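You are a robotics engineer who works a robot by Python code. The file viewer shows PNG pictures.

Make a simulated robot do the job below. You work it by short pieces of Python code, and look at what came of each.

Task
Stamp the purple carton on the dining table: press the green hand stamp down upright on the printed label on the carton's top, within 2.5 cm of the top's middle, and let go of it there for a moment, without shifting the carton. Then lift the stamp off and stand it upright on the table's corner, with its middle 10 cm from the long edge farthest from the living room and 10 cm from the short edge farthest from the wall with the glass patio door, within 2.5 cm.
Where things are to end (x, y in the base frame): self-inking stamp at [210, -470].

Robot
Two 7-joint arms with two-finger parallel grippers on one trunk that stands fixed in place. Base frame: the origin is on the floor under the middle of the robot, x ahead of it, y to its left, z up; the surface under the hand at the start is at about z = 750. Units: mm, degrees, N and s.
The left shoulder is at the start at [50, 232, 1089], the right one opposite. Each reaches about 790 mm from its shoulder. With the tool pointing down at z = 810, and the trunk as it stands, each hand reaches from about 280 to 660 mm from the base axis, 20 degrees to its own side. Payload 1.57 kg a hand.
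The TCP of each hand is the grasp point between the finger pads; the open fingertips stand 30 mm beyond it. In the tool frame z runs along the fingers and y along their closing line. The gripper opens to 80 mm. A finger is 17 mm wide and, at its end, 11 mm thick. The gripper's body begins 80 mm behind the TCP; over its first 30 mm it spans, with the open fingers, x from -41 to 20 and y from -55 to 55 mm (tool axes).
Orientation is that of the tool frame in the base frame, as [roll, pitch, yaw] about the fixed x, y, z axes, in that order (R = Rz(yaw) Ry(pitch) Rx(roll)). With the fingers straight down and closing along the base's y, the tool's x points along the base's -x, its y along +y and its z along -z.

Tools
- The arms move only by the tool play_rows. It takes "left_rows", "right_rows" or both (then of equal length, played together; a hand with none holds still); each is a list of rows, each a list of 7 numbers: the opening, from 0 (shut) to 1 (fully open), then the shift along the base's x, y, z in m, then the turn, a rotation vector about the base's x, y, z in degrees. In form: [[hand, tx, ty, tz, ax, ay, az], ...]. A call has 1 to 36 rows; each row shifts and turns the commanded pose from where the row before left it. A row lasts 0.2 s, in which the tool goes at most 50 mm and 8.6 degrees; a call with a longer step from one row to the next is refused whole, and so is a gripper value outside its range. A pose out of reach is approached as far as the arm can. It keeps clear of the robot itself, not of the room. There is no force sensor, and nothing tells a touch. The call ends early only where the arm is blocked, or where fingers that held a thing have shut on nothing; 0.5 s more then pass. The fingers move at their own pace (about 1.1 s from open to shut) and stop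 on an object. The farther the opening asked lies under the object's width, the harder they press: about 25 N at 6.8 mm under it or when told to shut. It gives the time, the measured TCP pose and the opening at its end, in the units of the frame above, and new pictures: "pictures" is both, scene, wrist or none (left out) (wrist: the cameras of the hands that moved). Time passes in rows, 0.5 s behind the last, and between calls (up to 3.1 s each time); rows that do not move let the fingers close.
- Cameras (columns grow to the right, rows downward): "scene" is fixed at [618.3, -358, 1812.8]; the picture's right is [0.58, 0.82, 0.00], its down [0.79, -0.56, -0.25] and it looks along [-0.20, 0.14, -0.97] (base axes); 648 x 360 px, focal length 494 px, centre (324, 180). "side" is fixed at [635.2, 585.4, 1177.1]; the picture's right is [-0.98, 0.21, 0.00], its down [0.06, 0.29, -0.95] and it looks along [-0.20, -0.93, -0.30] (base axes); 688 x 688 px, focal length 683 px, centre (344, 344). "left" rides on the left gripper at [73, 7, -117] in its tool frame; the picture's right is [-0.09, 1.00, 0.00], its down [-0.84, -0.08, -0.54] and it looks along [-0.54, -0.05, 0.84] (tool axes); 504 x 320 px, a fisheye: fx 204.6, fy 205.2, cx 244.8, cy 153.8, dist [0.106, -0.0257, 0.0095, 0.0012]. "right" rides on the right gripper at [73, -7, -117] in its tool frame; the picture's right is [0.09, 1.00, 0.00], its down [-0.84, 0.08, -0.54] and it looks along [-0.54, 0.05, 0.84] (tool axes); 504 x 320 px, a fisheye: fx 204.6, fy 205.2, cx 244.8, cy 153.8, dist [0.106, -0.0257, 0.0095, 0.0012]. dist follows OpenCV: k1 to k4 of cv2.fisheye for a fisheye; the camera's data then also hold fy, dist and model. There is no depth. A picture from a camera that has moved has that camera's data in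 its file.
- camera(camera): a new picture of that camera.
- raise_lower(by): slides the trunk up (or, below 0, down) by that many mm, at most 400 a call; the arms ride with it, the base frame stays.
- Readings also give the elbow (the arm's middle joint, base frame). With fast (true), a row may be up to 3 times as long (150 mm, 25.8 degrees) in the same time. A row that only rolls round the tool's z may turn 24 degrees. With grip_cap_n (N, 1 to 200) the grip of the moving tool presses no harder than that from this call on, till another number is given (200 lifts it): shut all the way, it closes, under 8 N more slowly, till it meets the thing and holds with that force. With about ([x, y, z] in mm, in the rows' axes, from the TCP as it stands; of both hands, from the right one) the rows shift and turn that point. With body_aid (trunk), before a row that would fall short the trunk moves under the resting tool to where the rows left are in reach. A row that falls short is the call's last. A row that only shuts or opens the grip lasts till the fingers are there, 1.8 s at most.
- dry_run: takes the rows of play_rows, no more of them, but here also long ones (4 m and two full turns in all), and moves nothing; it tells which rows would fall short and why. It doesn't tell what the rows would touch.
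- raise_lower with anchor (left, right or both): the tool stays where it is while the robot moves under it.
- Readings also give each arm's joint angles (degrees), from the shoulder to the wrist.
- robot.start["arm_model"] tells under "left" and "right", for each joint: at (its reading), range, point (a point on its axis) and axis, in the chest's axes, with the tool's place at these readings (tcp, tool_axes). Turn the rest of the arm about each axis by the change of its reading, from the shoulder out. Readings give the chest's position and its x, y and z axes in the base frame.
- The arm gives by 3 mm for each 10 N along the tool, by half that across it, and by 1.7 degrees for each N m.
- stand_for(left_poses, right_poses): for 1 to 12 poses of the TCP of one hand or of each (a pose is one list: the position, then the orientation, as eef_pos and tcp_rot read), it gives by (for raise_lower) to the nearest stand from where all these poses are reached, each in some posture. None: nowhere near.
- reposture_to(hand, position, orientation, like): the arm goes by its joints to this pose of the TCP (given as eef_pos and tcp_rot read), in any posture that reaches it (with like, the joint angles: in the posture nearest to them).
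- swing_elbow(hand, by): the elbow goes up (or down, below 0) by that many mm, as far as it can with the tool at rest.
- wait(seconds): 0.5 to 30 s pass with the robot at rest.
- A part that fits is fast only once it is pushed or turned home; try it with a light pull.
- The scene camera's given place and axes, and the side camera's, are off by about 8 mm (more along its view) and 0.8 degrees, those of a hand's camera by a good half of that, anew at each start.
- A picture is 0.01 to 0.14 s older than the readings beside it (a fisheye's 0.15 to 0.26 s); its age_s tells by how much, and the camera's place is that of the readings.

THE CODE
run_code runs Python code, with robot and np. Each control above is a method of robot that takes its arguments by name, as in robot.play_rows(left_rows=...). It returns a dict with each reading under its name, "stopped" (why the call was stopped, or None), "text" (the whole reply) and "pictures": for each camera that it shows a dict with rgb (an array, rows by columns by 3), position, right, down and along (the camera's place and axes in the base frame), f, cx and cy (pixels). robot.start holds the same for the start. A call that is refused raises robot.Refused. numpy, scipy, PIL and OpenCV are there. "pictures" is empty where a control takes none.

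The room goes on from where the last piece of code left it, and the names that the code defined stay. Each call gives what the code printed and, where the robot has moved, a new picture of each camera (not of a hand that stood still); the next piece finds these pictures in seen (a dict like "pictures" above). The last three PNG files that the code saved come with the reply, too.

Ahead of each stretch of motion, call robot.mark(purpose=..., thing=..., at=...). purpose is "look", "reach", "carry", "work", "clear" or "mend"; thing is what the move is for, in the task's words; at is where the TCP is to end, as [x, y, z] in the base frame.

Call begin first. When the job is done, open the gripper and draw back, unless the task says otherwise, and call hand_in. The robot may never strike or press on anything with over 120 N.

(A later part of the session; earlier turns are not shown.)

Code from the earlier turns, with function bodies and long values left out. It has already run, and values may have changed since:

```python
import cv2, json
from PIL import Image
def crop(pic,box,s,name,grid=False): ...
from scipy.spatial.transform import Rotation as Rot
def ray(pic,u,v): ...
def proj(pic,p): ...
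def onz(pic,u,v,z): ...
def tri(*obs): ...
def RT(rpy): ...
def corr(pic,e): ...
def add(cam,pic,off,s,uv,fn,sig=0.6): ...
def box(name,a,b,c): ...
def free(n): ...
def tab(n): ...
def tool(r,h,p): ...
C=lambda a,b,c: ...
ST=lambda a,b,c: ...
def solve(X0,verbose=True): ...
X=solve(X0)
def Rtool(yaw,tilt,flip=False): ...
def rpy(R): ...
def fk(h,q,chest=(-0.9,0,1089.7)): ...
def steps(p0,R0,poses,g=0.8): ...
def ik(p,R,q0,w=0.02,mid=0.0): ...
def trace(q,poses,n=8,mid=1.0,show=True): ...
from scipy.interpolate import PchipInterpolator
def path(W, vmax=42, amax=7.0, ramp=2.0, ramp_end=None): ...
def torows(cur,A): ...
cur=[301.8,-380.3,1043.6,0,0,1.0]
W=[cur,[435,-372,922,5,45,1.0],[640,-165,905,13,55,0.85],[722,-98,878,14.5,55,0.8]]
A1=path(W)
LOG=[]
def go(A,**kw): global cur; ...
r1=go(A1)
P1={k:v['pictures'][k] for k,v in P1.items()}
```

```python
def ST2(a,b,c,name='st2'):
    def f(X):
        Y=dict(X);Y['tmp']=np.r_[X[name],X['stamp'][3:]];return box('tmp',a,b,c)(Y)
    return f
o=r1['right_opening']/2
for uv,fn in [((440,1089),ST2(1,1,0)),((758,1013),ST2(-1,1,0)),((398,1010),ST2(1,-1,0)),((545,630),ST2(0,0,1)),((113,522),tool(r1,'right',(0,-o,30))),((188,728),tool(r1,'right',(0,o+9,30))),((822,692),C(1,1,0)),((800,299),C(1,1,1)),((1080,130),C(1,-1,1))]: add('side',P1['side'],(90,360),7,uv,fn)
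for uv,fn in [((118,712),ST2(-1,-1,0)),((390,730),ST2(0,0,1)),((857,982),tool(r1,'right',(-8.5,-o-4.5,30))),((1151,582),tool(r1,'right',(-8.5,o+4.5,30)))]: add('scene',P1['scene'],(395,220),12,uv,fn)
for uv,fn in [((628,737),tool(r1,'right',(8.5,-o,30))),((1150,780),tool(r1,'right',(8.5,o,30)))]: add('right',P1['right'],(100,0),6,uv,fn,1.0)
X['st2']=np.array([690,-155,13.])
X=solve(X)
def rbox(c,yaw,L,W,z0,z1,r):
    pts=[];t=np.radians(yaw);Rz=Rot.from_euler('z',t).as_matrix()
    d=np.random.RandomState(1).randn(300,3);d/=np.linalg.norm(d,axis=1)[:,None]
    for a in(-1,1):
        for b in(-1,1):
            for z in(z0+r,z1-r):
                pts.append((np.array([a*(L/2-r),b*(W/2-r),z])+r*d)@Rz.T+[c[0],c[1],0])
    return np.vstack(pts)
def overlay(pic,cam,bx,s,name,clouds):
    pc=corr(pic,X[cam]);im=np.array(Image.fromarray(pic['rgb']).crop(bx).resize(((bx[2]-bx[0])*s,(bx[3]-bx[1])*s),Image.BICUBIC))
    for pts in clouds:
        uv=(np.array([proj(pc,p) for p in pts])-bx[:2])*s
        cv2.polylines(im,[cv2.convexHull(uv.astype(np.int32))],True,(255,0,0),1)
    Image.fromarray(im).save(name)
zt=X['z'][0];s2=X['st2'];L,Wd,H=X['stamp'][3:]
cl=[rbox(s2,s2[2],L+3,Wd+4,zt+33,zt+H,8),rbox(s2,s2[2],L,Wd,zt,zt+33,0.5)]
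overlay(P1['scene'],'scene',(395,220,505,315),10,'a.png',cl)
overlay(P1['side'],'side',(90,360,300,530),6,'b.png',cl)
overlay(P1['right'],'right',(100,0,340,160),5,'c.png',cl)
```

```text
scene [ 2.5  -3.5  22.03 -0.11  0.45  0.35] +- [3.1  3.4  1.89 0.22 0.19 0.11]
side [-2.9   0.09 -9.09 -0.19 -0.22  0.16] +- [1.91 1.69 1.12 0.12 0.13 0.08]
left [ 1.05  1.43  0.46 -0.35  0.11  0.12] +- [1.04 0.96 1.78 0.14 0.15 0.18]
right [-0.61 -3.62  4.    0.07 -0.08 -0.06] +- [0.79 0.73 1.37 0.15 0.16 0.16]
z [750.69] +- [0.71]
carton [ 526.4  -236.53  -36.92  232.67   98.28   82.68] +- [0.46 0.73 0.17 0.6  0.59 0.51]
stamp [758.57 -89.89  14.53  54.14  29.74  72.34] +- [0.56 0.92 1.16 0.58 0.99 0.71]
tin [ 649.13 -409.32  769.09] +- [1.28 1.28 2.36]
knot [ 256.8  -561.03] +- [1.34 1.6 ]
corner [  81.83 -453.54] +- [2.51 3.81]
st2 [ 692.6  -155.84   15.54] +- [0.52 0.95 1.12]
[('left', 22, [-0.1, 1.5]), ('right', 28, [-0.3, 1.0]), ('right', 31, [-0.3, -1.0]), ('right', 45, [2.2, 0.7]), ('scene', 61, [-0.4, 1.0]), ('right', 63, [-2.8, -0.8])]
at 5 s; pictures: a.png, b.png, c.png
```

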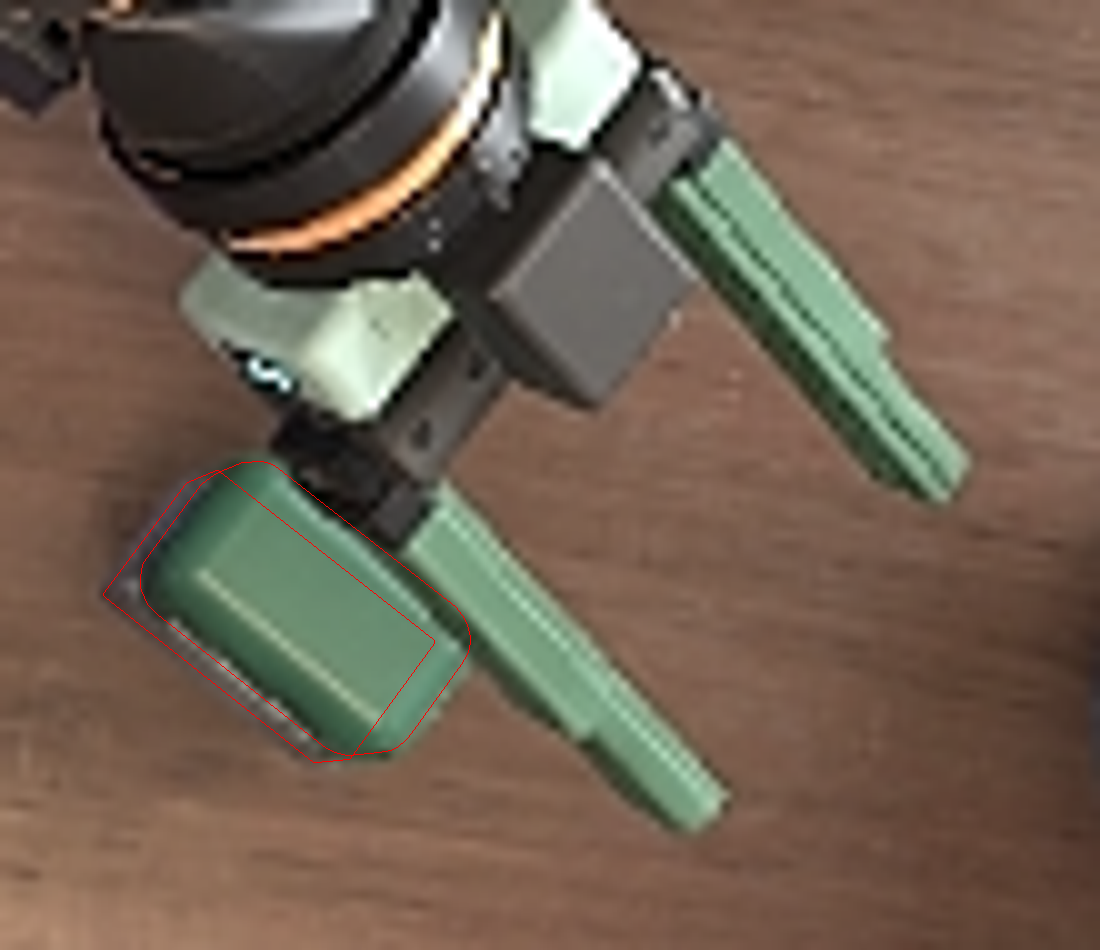

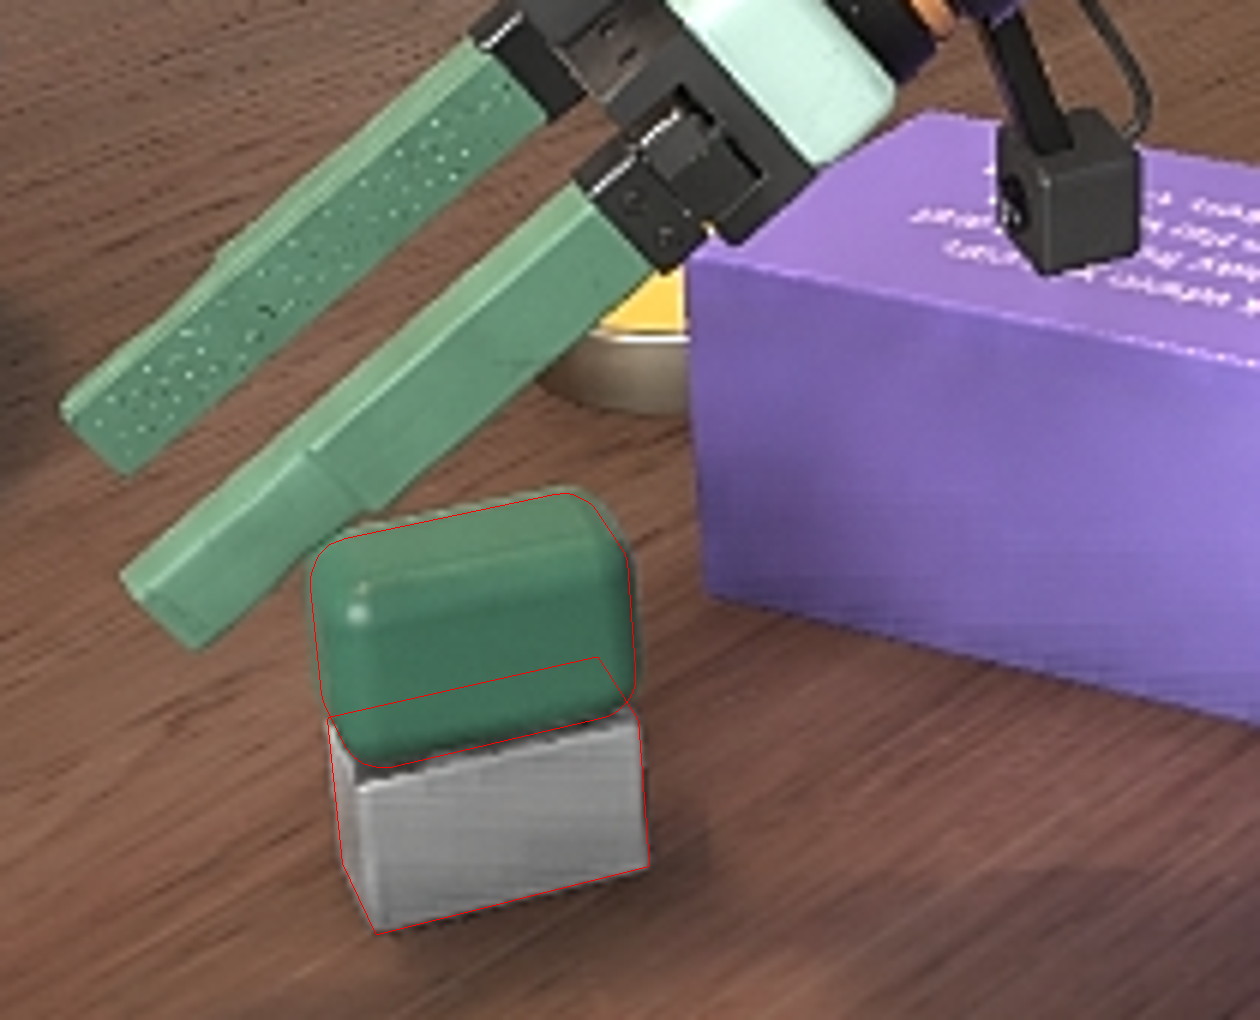

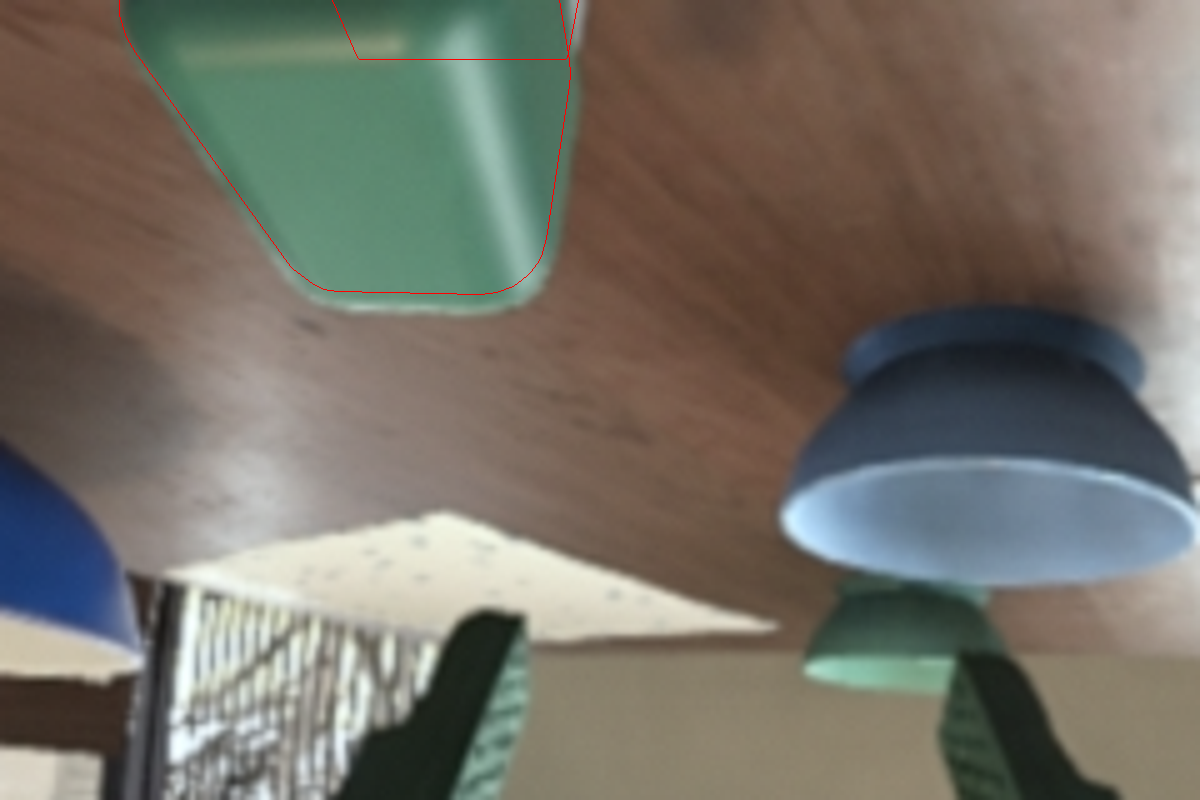

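```python
W=[cur,[692,-150,868,15.5,34,0.8],[687.7,-156.5,845,15.5,30,0.8],[687.7,-156.5,814,15.5,30,0.8]]
W=[cur,[690,-152,874,15.5,33,0.8],[687.7,-156.5,852,15.5,30,0.8],[687.7,-156.5,814,15.5,30,0.8]]
A2=path(W,vmax=20,amax=6)
def clear(A):
    for a in A:
        R=Rtool(a[3],a[4]);p=a[:3]
        cam=np.array([p+R@np.array([x,y,z]) for x,z in((99,-133.5),(84,-110)) for y in(-24,8)])
        tips=np.array([p+R@np.array([8.5,y,30]) for y in(-32,32)])
        t=np.radians(s2[2]);lat=(tips[:,:2]-s2[:2])@[-np.sin(t),np.cos(t)]
        print(a.round(1),'cam low',cam[:,2].min().round(0),'tip z',tips[0,2].round(0),'lat',lat.round(0))
clear(A2)
for yc,ye in((15.5,15.5),(10,0),(5,-10),(0,-20),(0,-30),(0,-45)):
    rest=[[688,-157,860,15.5,30,0],[660,-170,925,15,30,0],[521,-237,925,yc,30,0],[521,-237,890,yc,30,0],[515,-245,935,yc,30,0],[350,-390,910,(yc+ye)/2,30,0],[208,-465,850,ye,30,0],[208,-465,812,ye,30,0],[200,-462,920,ye,30,0]]
    print(yc,ye,robot.dry_run(right_rows=torows(cur,list(A2)+rest))['text'])
```

```text
[ 719.6 -101.9  878.    14.6   53.5    0.8] cam low 876.0 tip z 853.0 lat [12. 76.]
[ 712.6 -113.5  877.9   14.8   49.2    0.8] cam low 886.0 tip z 852.0 lat [ 3. 67.]
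[ 703.6 -128.5  877.4   15.1   43.4    0.8] cam low 900.0 tip z 850.0 lat [-9. 55.]
[ 695.3 -142.5  876.2   15.4   37.6    0.8] cam low 912.0 tip z 847.0 lat [-20.  44.]
[ 689.2 -153.6  871.2   15.5   32.     0.8] cam low 920.0 tip z 841.0 lat [-29.  35.]
[ 687.7 -156.5  852.3   15.5   30.     0.8] cam low 906.0 tip z 822.0 lat [-31.  33.]
[ 687.7 -156.5  833.1   15.5   30.     0.8] cam low 886.0 tip z 803.0 lat [-31.  33.]
[ 687.7 -156.5  818.7   15.5   30.     0.8] cam low 872.0 tip z 788.0 lat [-31.  33.]
[ 687.7 -156.5  814.    15.5   30.     0.8] cam low 867.0 tip z 784.0 lat [-31.  33.]
15.5 15.5 right hand would fall short: row 16, 17, 18 (row 16: joint 7 at its end (1 is at the shoulder); short by 151.0 mm and 0.0 degrees; another posture of the arm reaches the last pose; with body_aid the robot looks for a place from which the rows are in reach)
10 0 right hand would fall short: row 18 (row 18: joint 2 at its end (1 is at the shoulder); short by 46.0 mm and 0.0 degrees; another posture of the arm reaches the last pose; with body_aid the robot looks for a place from which the rows are in reach)
5 -10 every row is in reach
0 -20 right hand would fall short: row 16, 18 (row 16: joint 4 at its end (1 is at the shoulder); short by 87.0 mm and 5.0 degrees; the last pose is in reach with the trunk moved by -100.0 mm; with body_aid the robot looks for a place from which the rows are in reach)
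0 -30 right hand would fall short: row 16, 17, 18 (row 16: joint 4 at its end (1 is at the shoulder); short by 117.0 mm and 11.0 degrees; the last pose is in reach with the trunk moved by -100.0 mm; with body_aid the robot looks for a place from which the rows are in reach)
0 -45 right hand would fall short: row 16, 17, 18 (row 16: joint 4 at its end (1 is at the shoulder); short by 133.0 mm and 18.0 degrees; the last pose is in reach with the trunk moved by -150.0 mm; with body_aid the robot looks for a place from which the rows are in reach)
at 5 s; pictures: scene, side
```

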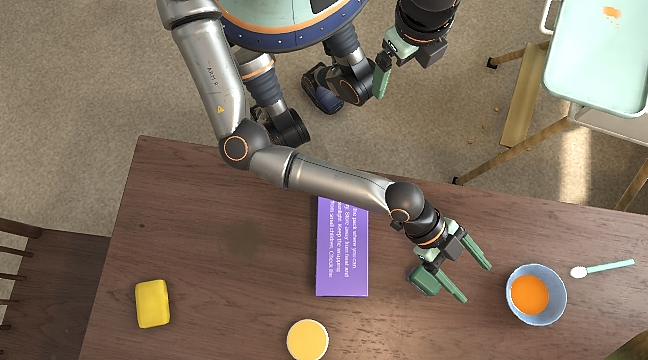

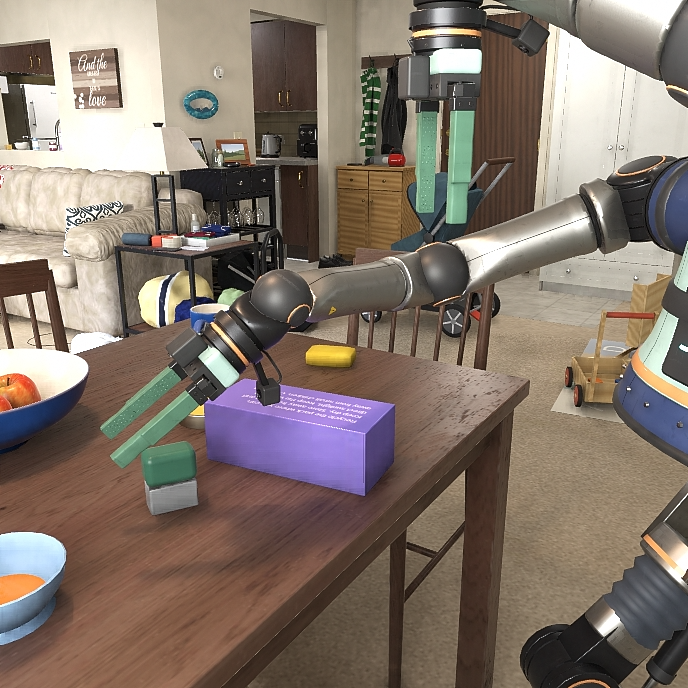

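```python
robot.mark(purpose='reach',thing='green hand stamp',at=[688,-157,814])
r2=go(A2)
```

```text
time_s: 7.5
left_eef_pos: [407.6, -52.3, 1125.9]
left_tcp_rot: [-180.0, 0.0, -179.9]
left_opening: 80.1
left_joint angles: [118.2, -3.9, -79.1, 60.9, 111.7, -110.3, 71.6]
left_elbow: [307.5, 191.9, 1230.9]
right_eef_pos: [687.7, -157.2, 814.4]
right_tcp_rot: [179.8, 30.2, -164.4]
right_opening: 65.3
right_joint angles: [70.5, 16.5, -65.2, 47.5, -122.6, 61.0, -167.3]
right_elbow: [323.2, -296.7, 1000.3]
right joints allow a turn about the tool's z of: [350.0, 0.0]
trunk travel left (down, up): [-257.0, 185.0]
chest position: [-0.9, -0.0, 1089.5]
chest axes: [[1.0, 0.0, 0.0], [0.0, 1.0, 0.0], [0.0, 0.0, 1.0]]
stopped None cmd [ 687.7 -156.5  814.    15.5   30.     0.8] dpos [ 0.  -0.7  0.4] drot [ 0.22 -0.15  0.2 ]
at 8 s; pictures: scene, right, side
```

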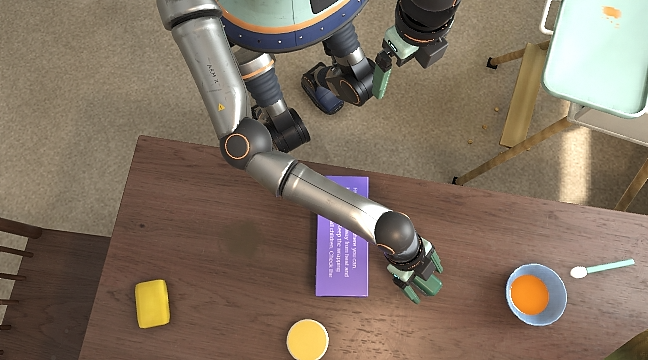

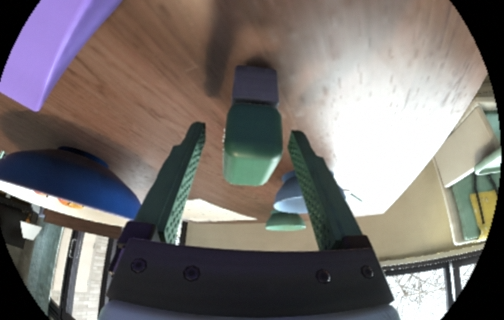

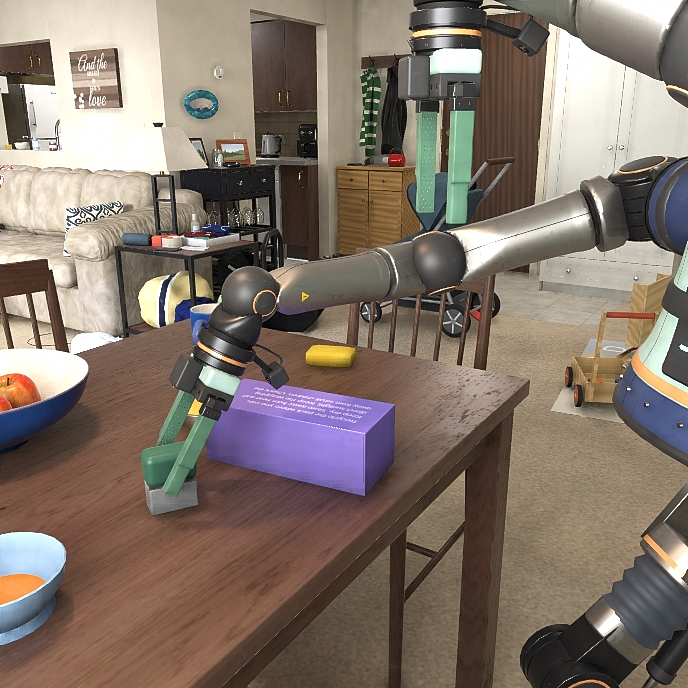

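```python
P2=dict(seen)
def stampcl(s,z): return [rbox(s,s[2],59,36,z+32,z+74,8),rbox(s,s[2],55,32,z,z+33,0.5)]
cl=stampcl(s2,zt)
overlay(P2['right'],'right',(170,40,340,220),6,'a.png',cl)
overlay(P2['side'],'side',(110,380,260,530),7,'b.png',cl)
rc=corr(P2['right'],X['right'])
for y in(-32.6,0,32.6): print((proj(rc,tool(r2,'right',(8.5,y,30))(X))-[170,40])*6)
```

```text
[211.53 503.56]
[466.16 523.91]
[715.52 546.92]
at 8 s; pictures: a.png, b.png
```

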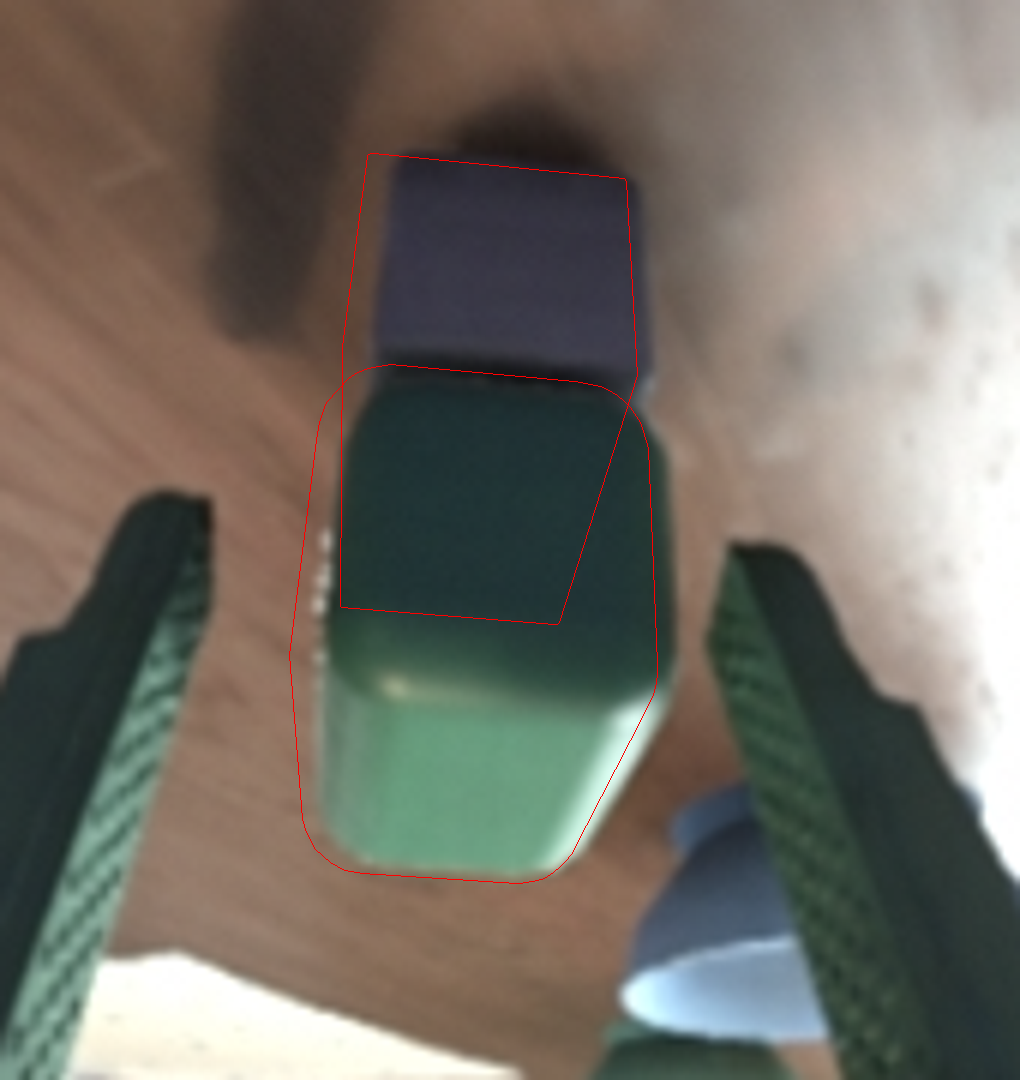

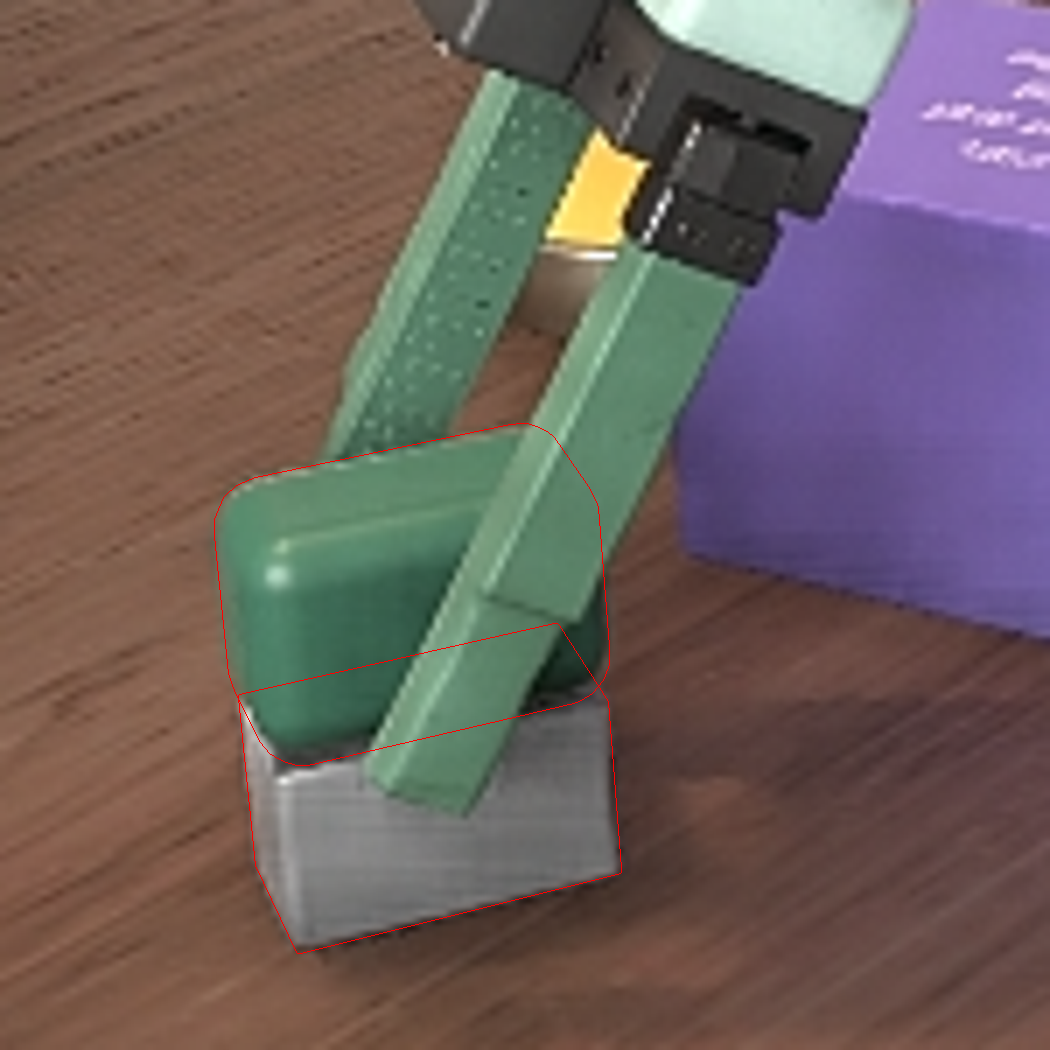

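```python
robot.mark(purpose='reach',thing='green hand stamp',at=[687,-155,814])
r3=go(np.array([[687.2,-154.5,814,15.5,30,0.6],[687.2,-154.5,814,15.5,30,0.0]]),pictures='both')
P3=r3['pictures'];print(P3.keys())
if 28<r3['right_opening']<40:
    W=[cur,[685,-156,850,15,30,0],[640,-180,922,11,30,0],[560,-220,930,3,30,0],[521,-236.5,912,0,30,0]]
    A3=path(W,vmax=32);print(A3.round(0))
    d=robot.dry_run(right_rows=torows(cur,A3))['text'];print(d)
    if 'every row' in d:
        robot.mark(purpose='carry',thing='green hand stamp',at=[521,-236,912])
        r4=go(A3)
```

```text
time_s: 8.4
left_eef_pos: [407.4, -52.2, 1126.0]
left_tcp_rot: [-180.0, 0.0, -179.9]
left_opening: 80.1
left_joint angles: [118.2, -3.9, -79.1, 60.9, 111.7, -110.3, 71.6]
left_elbow: [307.5, 191.9, 1230.9]
right_eef_pos: [687.8, -156.4, 816.1]
right_tcp_rot: [179.9, 30.2, -164.3]
right_opening: 35.5
right_joint angles: [70.6, 16.4, -65.3, 47.6, -122.7, 61.3, -167.0]
right_elbow: [325.5, -296.8, 1000.8]
right joints allow a turn about the tool's z of: [350.0, 0.0]
trunk travel left (down, up): [-257.0, 185.0]
chest position: [-1.0, 0.1, 1089.5]
chest axes: [[1.0, 0.0, 0.0002], [0.0, 1.0, -0.0001], [-0.0002, 0.0001, 1.0]]
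stopped None cmd [ 687.2 -154.5  814.    15.5   30.     0. ] dpos [ 0.6 -1.9  2.1] drot [ 0.14 -0.17  0.25]
dict_keys(['scene', 'right'])
[[ 687. -155.  821.   15.   30.    0.]
 [ 686. -156.  844.   15.   30.    0.]
 [ 679. -159.  872.   14.   30.    0.]
 [ 667. -166.  897.   13.   30.    0.]
 [ 648. -176.  918.   12.   30.    0.]
 [ 623. -189.  925.    9.   30.    0.]
 [ 597. -202.  928.    7.   30.    0.]
 [ 571. -215.  930.    4.   30.    0.]
 [ 544. -227.  926.    2.   30.    0.]
 [ 527. -234.  916.    0.   30.    0.]
 [ 521. -236.  912.    0.   30.    0.]]
every row is in reach
time_s: 11.0
left_eef_pos: [407.7, -52.3, 1125.9]
left_tcp_rot: [-179.9, 0.0, -179.9]
left_opening: 80.1
left_joint angles: [118.2, -3.9, -79.1, 60.9, 111.7, -110.3, 71.6]
left_elbow: [307.5, 191.9, 1230.9]
right_eef_pos: [520.8, -237.3, 913.1]
right_tcp_rot: [180.0, 30.1, -179.8]
right_opening: 35.5
right_joint angles: [67.1, 50.7, -59.8, 109.8, -123.6, 87.3, -129.1]
right_elbow: [240.0, -451.5, 1020.2]
right joints allow a turn about the tool's z of: [330.0, -50.0]
trunk travel left (down, up): [-257.0, 185.0]
chest position: [-0.8, -0.0, 1089.4]
chest axes: [[1.0, 0.0, -0.0001], [0.0, 1.0, 0.0], [0.0001, 0.0, 1.0]]
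stopped None cmd [ 521.  -236.5  912.     0.    30.     0. ] dpos [-0.2 -0.8  1.1] drot [ 0.  -0.1  0.2]
at 11 s; pictures: scene, right, side
```

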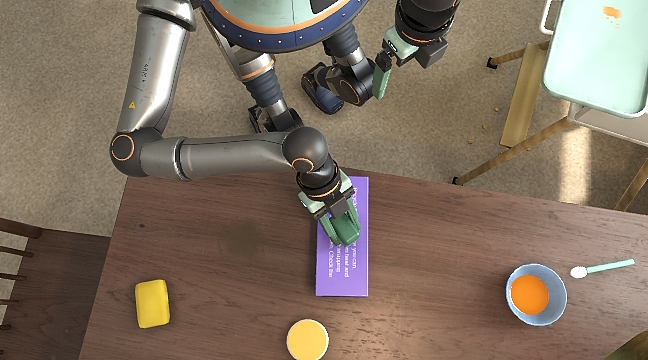

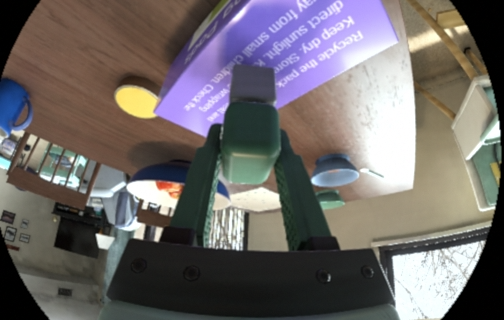

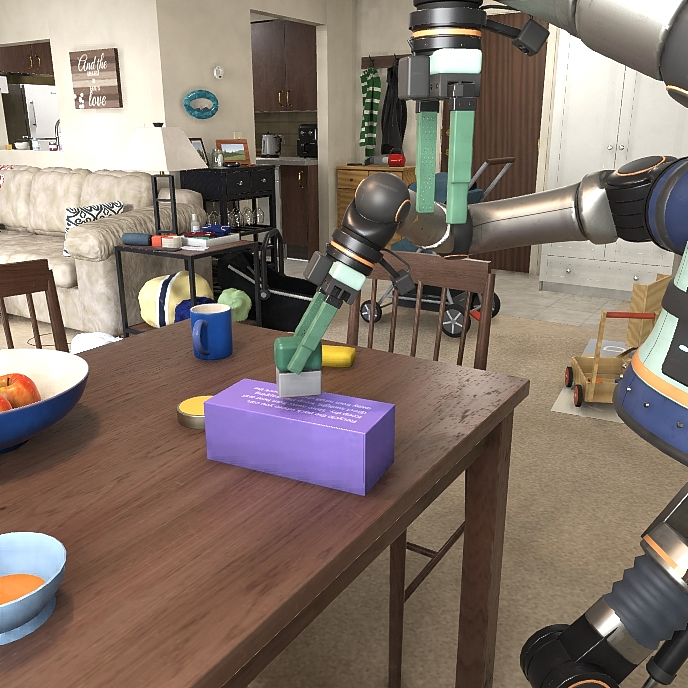

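```python
P4=dict(seen)
ct=X['carton'];ztop=zt+ct[5]
top=np.array([C(a,b,1)(X) for a in(-1,1) for b in(-1,1)])
p=np.array(r4['right_eef_pos'])
cl=stampcl([p[0]+5.3,p[1],0.2],p[2]-64.5)+[top]
overlay(P4['right'],'right',(130,0,420,220),5,'a.png',cl)
overlay(P4['side'],'side',(190,300,410,500),6,'b.png',cl)
overlay(P4['scene'],'scene',(290,165,400,305),8,'c.png',cl)
print(ztop,p[2]-64.5-ztop)
```

```text
833.3659638794107 15.23403612058928
at 11 s; pictures: a.png, b.png, c.png
```

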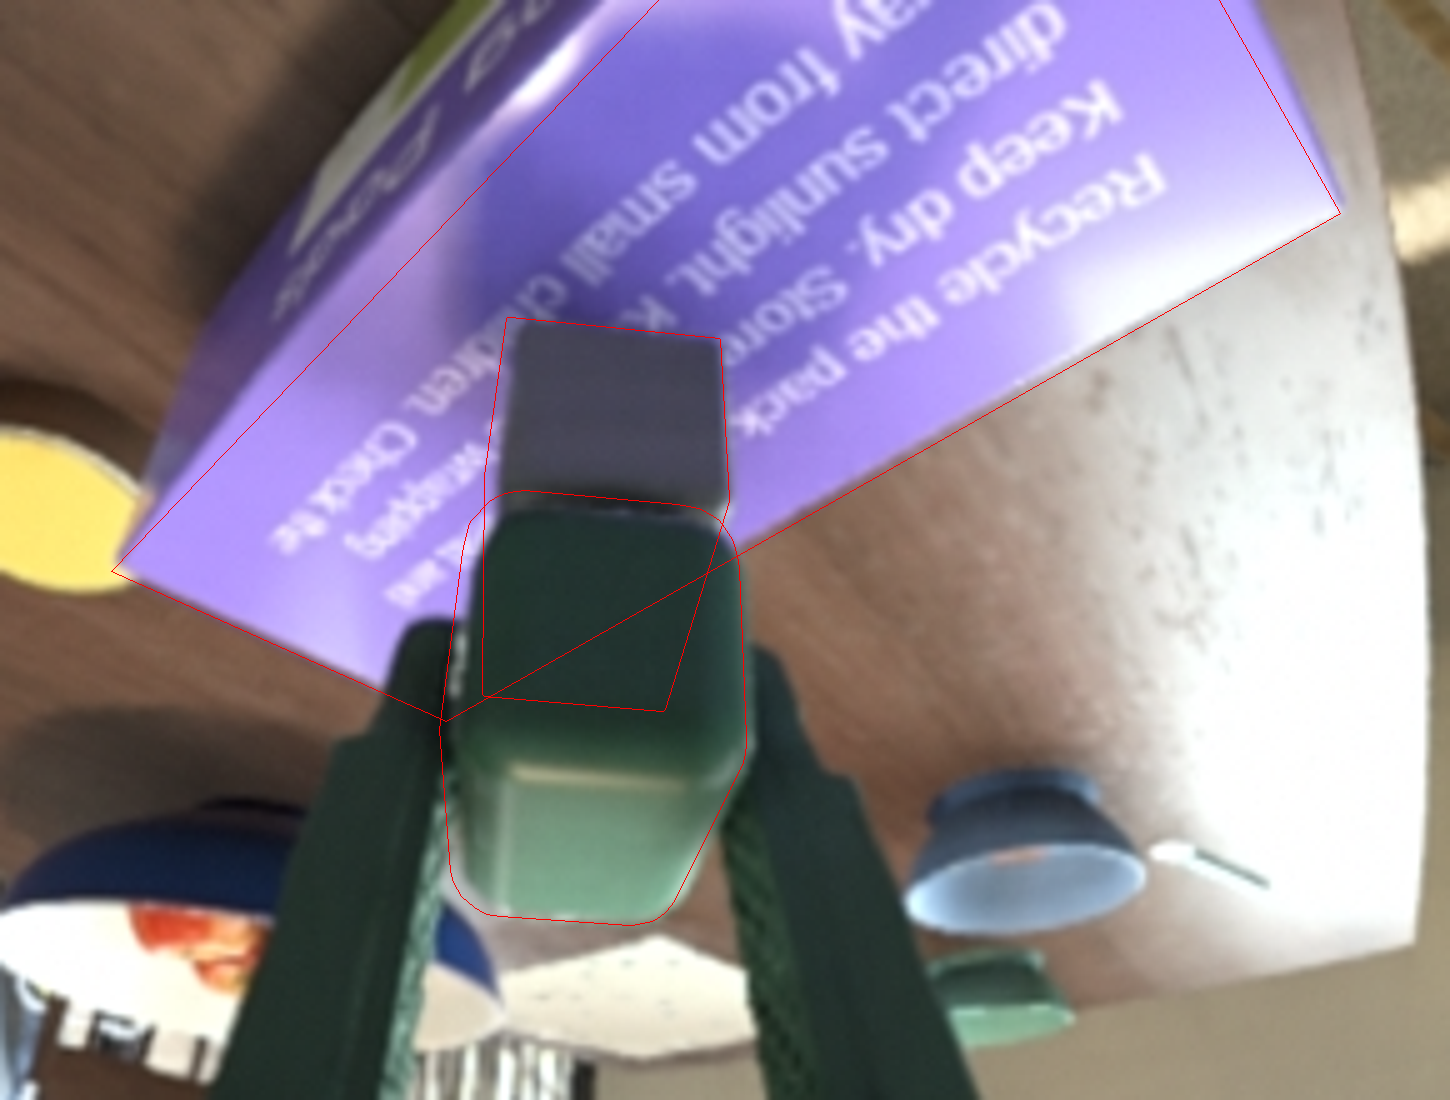

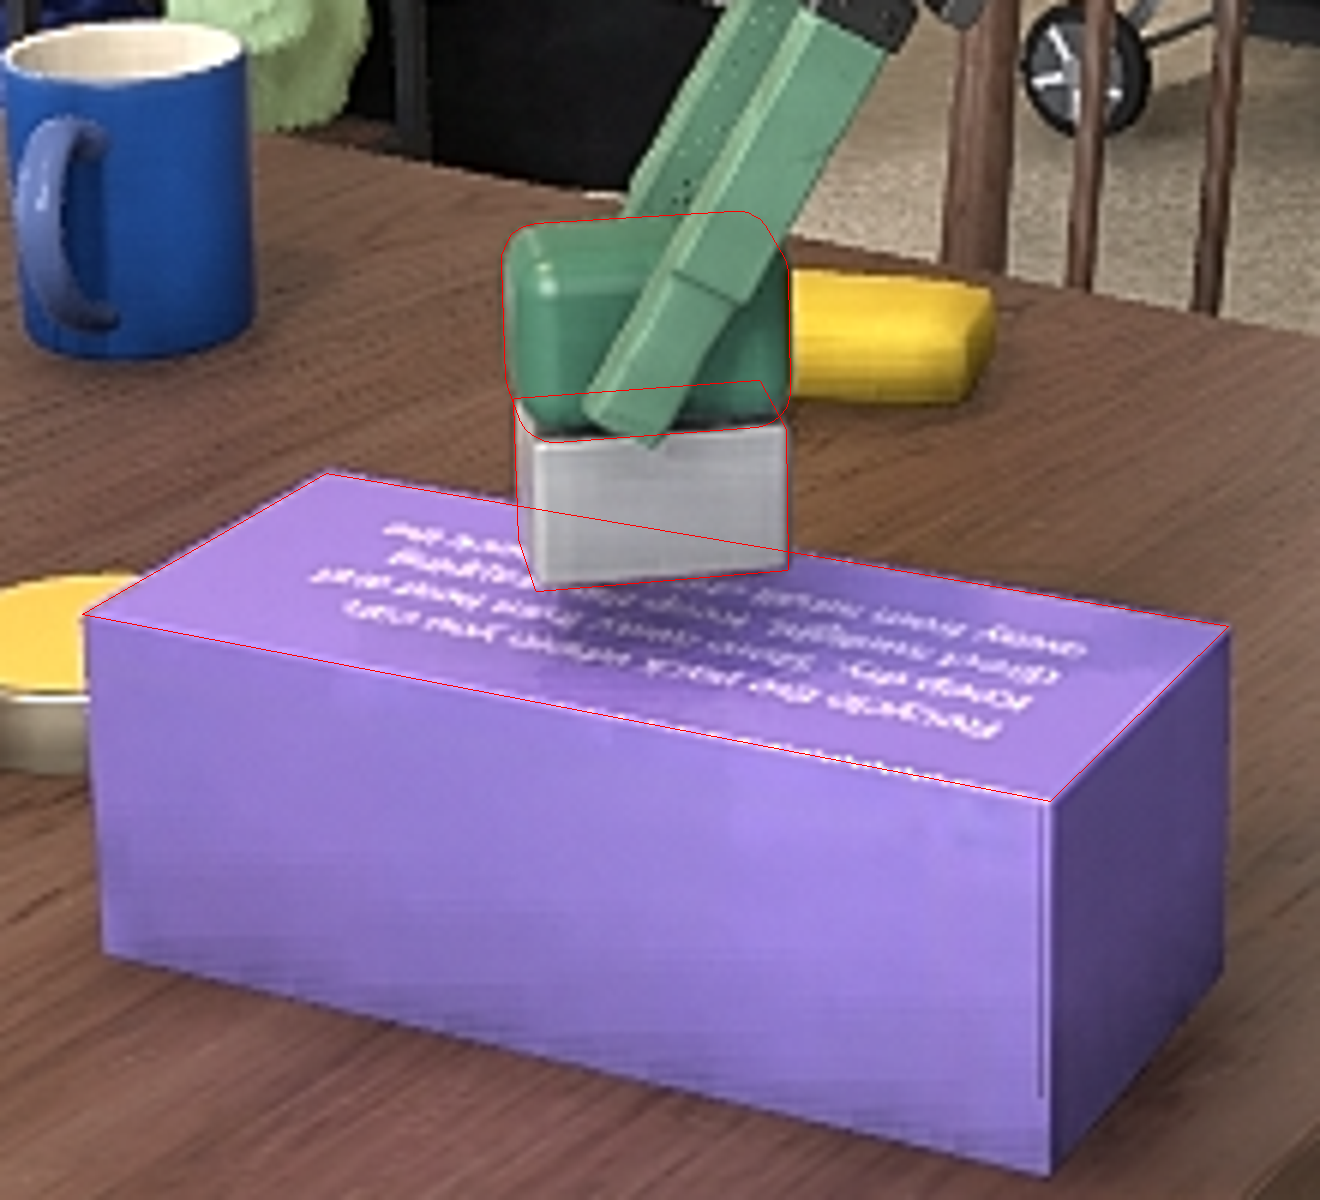

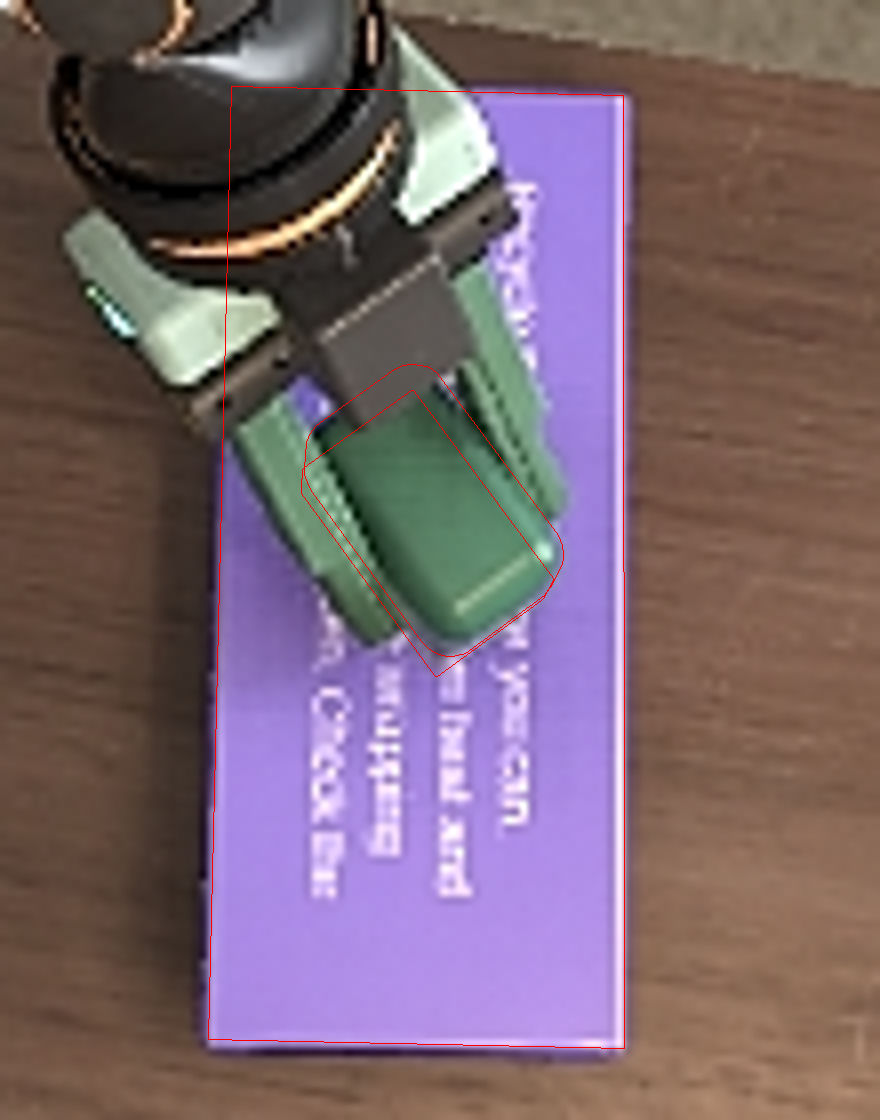

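```python
robot.mark(purpose='work',thing='green hand stamp on the purple carton',at=[521,-236,897])
r5=go(np.array([[521,-236.5,z,0,30,0] for z in(908,903,899,896.5,894.5,893)]))
```

```text
time_s: 12.4
left_eef_pos: [406.5, -52.0, 1126.3]
left_tcp_rot: [-179.9, 0.1, -179.9]
left_opening: 80.1
left_joint angles: [118.2, -3.9, -79.1, 60.9, 111.7, -110.2, 71.6]
left_elbow: [307.5, 191.9, 1230.9]
right_eef_pos: [520.0, -238.0, 898.7]
right_tcp_rot: [180.0, 30.1, -179.7]
right_opening: 35.5
right_joint angles: [65.4, 50.9, -60.7, 109.8, -125.1, 85.4, -128.8]
right_elbow: [231.1, -448.9, 1015.5]
right joints allow a turn about the tool's z of: [330.0, -50.0]
trunk travel left (down, up): [-257.0, 185.0]
chest position: [-1.1, 0.4, 1088.7]
chest axes: [[1.0, 0.0, 0.001], [0.0, 1.0, -0.0004], [-0.001, 0.0004, 1.0]]
stopped None cmd [ 521.  -236.5  893.     0.    30.     0. ] dpos [-1.  -1.5  5.7] drot [ 0.  -0.1  0.3]
at 12 s; pictures: scene, right, side
```

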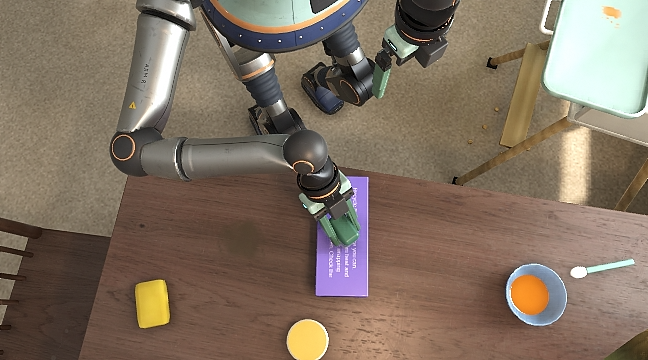

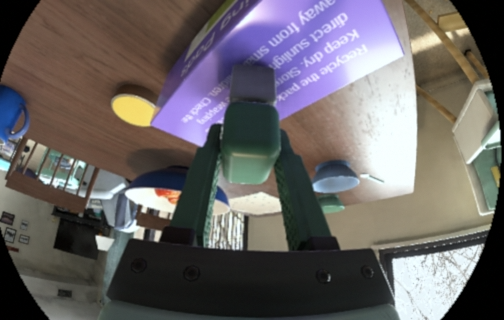

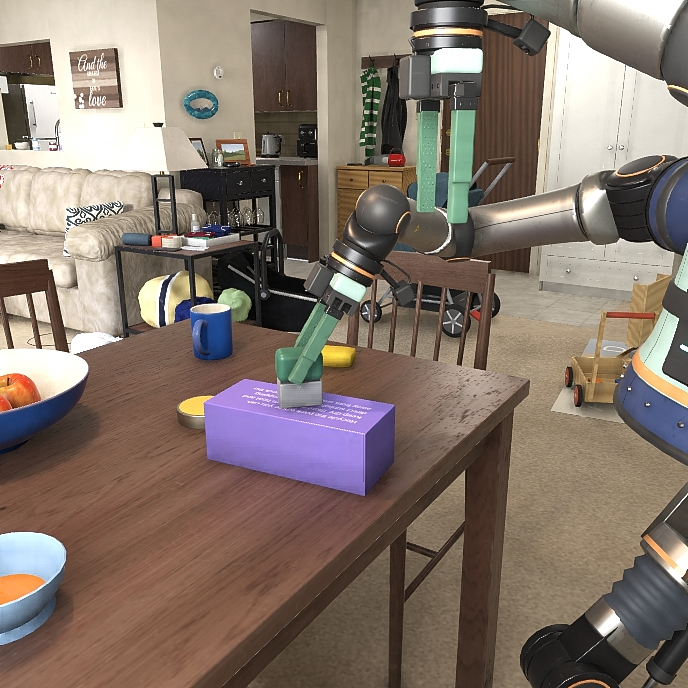

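```python
P5=dict(seen)
def pair(pics,bx,s,name):
    ims=[np.array(Image.fromarray(p['rgb']).crop(bx).resize(((bx[2]-bx[0])*s,(bx[3]-bx[1])*s),Image.BICUBIC)) for p in pics]
    Image.fromarray(np.hstack(ims)).save(name)
pair([P4['right'],P5['right']],(200,50,310,200),6,'a.png')
pair([P4['side'],P5['side']],(255,320,345,420),8,'b.png')
def route(te,ye,tx=213,ty=-467):
    off=9.5*np.tan(np.radians(te));x0=526.4-off
    e=np.array([tx,ty])-off*np.array([np.cos(np.radians(ye)),np.sin(np.radians(ye))])
    st=[x0,-236.5,897,0,te,0]
    A=path([st,[x0-4,-240,925,0,te,0],[440,-310,935,ye*0.2,te,0],[290,-425,890,ye*0.8,te,0],[e[0],e[1],830,ye,te,0]],vmax=36)
    back=Rtool(ye,te)[:,2]
    return [st]+list(A)+[[e[0],e[1],814,ye,te,0],[e[0],e[1],900,ye,te,0]]
for te in(30,20,10,0):
    for ye in(5,0,-5,-10,-15,-25):
        print(te,ye,robot.dry_run(right_rows=torows(cur,route(te,ye)))['text'][:150])
```

```text
30 5 right hand would fall short: row 14, 15, 18 (row 14: joint 7 at its end (1 is at the shoulder); short by 35.0 mm and 0.0 degrees; another posture of t
30 0 right hand would fall short: row 18 (row 18: joint 2 at its end (1 is at the shoulder); short by 20.0 mm and 0.0 degrees; another posture of the arm r
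30 -5 right hand would fall short: row 18 (row 18: joint 7 at its end (1 is at the shoulder); short by 31.0 mm and 0.0 degrees; another posture of the arm r
30 -10 every row is in reach
30 -15 every row is in reach
30 -25 right hand would fall short: row 12, 13, 14, 15, 16, 18 (row 12: joint 4 at its end (1 is at the shoulder); short by 23.0 mm and 2.0 degrees; the last
20 5 right hand would fall short: row 14, 15, 16, 17, 18 (row 14: joint 7 at its end (1 is at the shoulder); short by 23.0 mm and 0.0 degrees; another post
20 0 right hand would fall short: row 18 (row 18: joint 7 at its end (1 is at the shoulder); short by 65.0 mm and 0.0 degrees; another posture of the arm r
20 -5 every row is in reach
20 -10 every row is in reach
20 -15 every row is in reach
20 -25 every row is in reach
10 5 right hand would fall short: row 15, 16, 17, 18 (row 15: joint 7 at its end (1 is at the shoulder); short by 25.0 mm and 0.0 degrees; another posture 
10 0 right hand would fall short: row 18 (row 18: joint 7 at its end (1 is at the shoulder); short by 39.0 mm and 0.0 degrees; another posture of the arm r
10 -5 every row is in reach
10 -10 every row is in reach
10 -15 every row is in reach
10 -25 every row is in reach
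0 5 right hand would fall short: row 18 (row 18: joint 7 at its end (1 is at the shoulder); short by 65.0 mm and 0.0 degrees; another posture of the arm r
0 0 every row is in reach
0 -5 every row is in reach
0 -10 every row is in reach
0 -15 every row is in reach
0 -25 every row is in reach
at 12 s; pictures: scene, side, a.png, b.png
```

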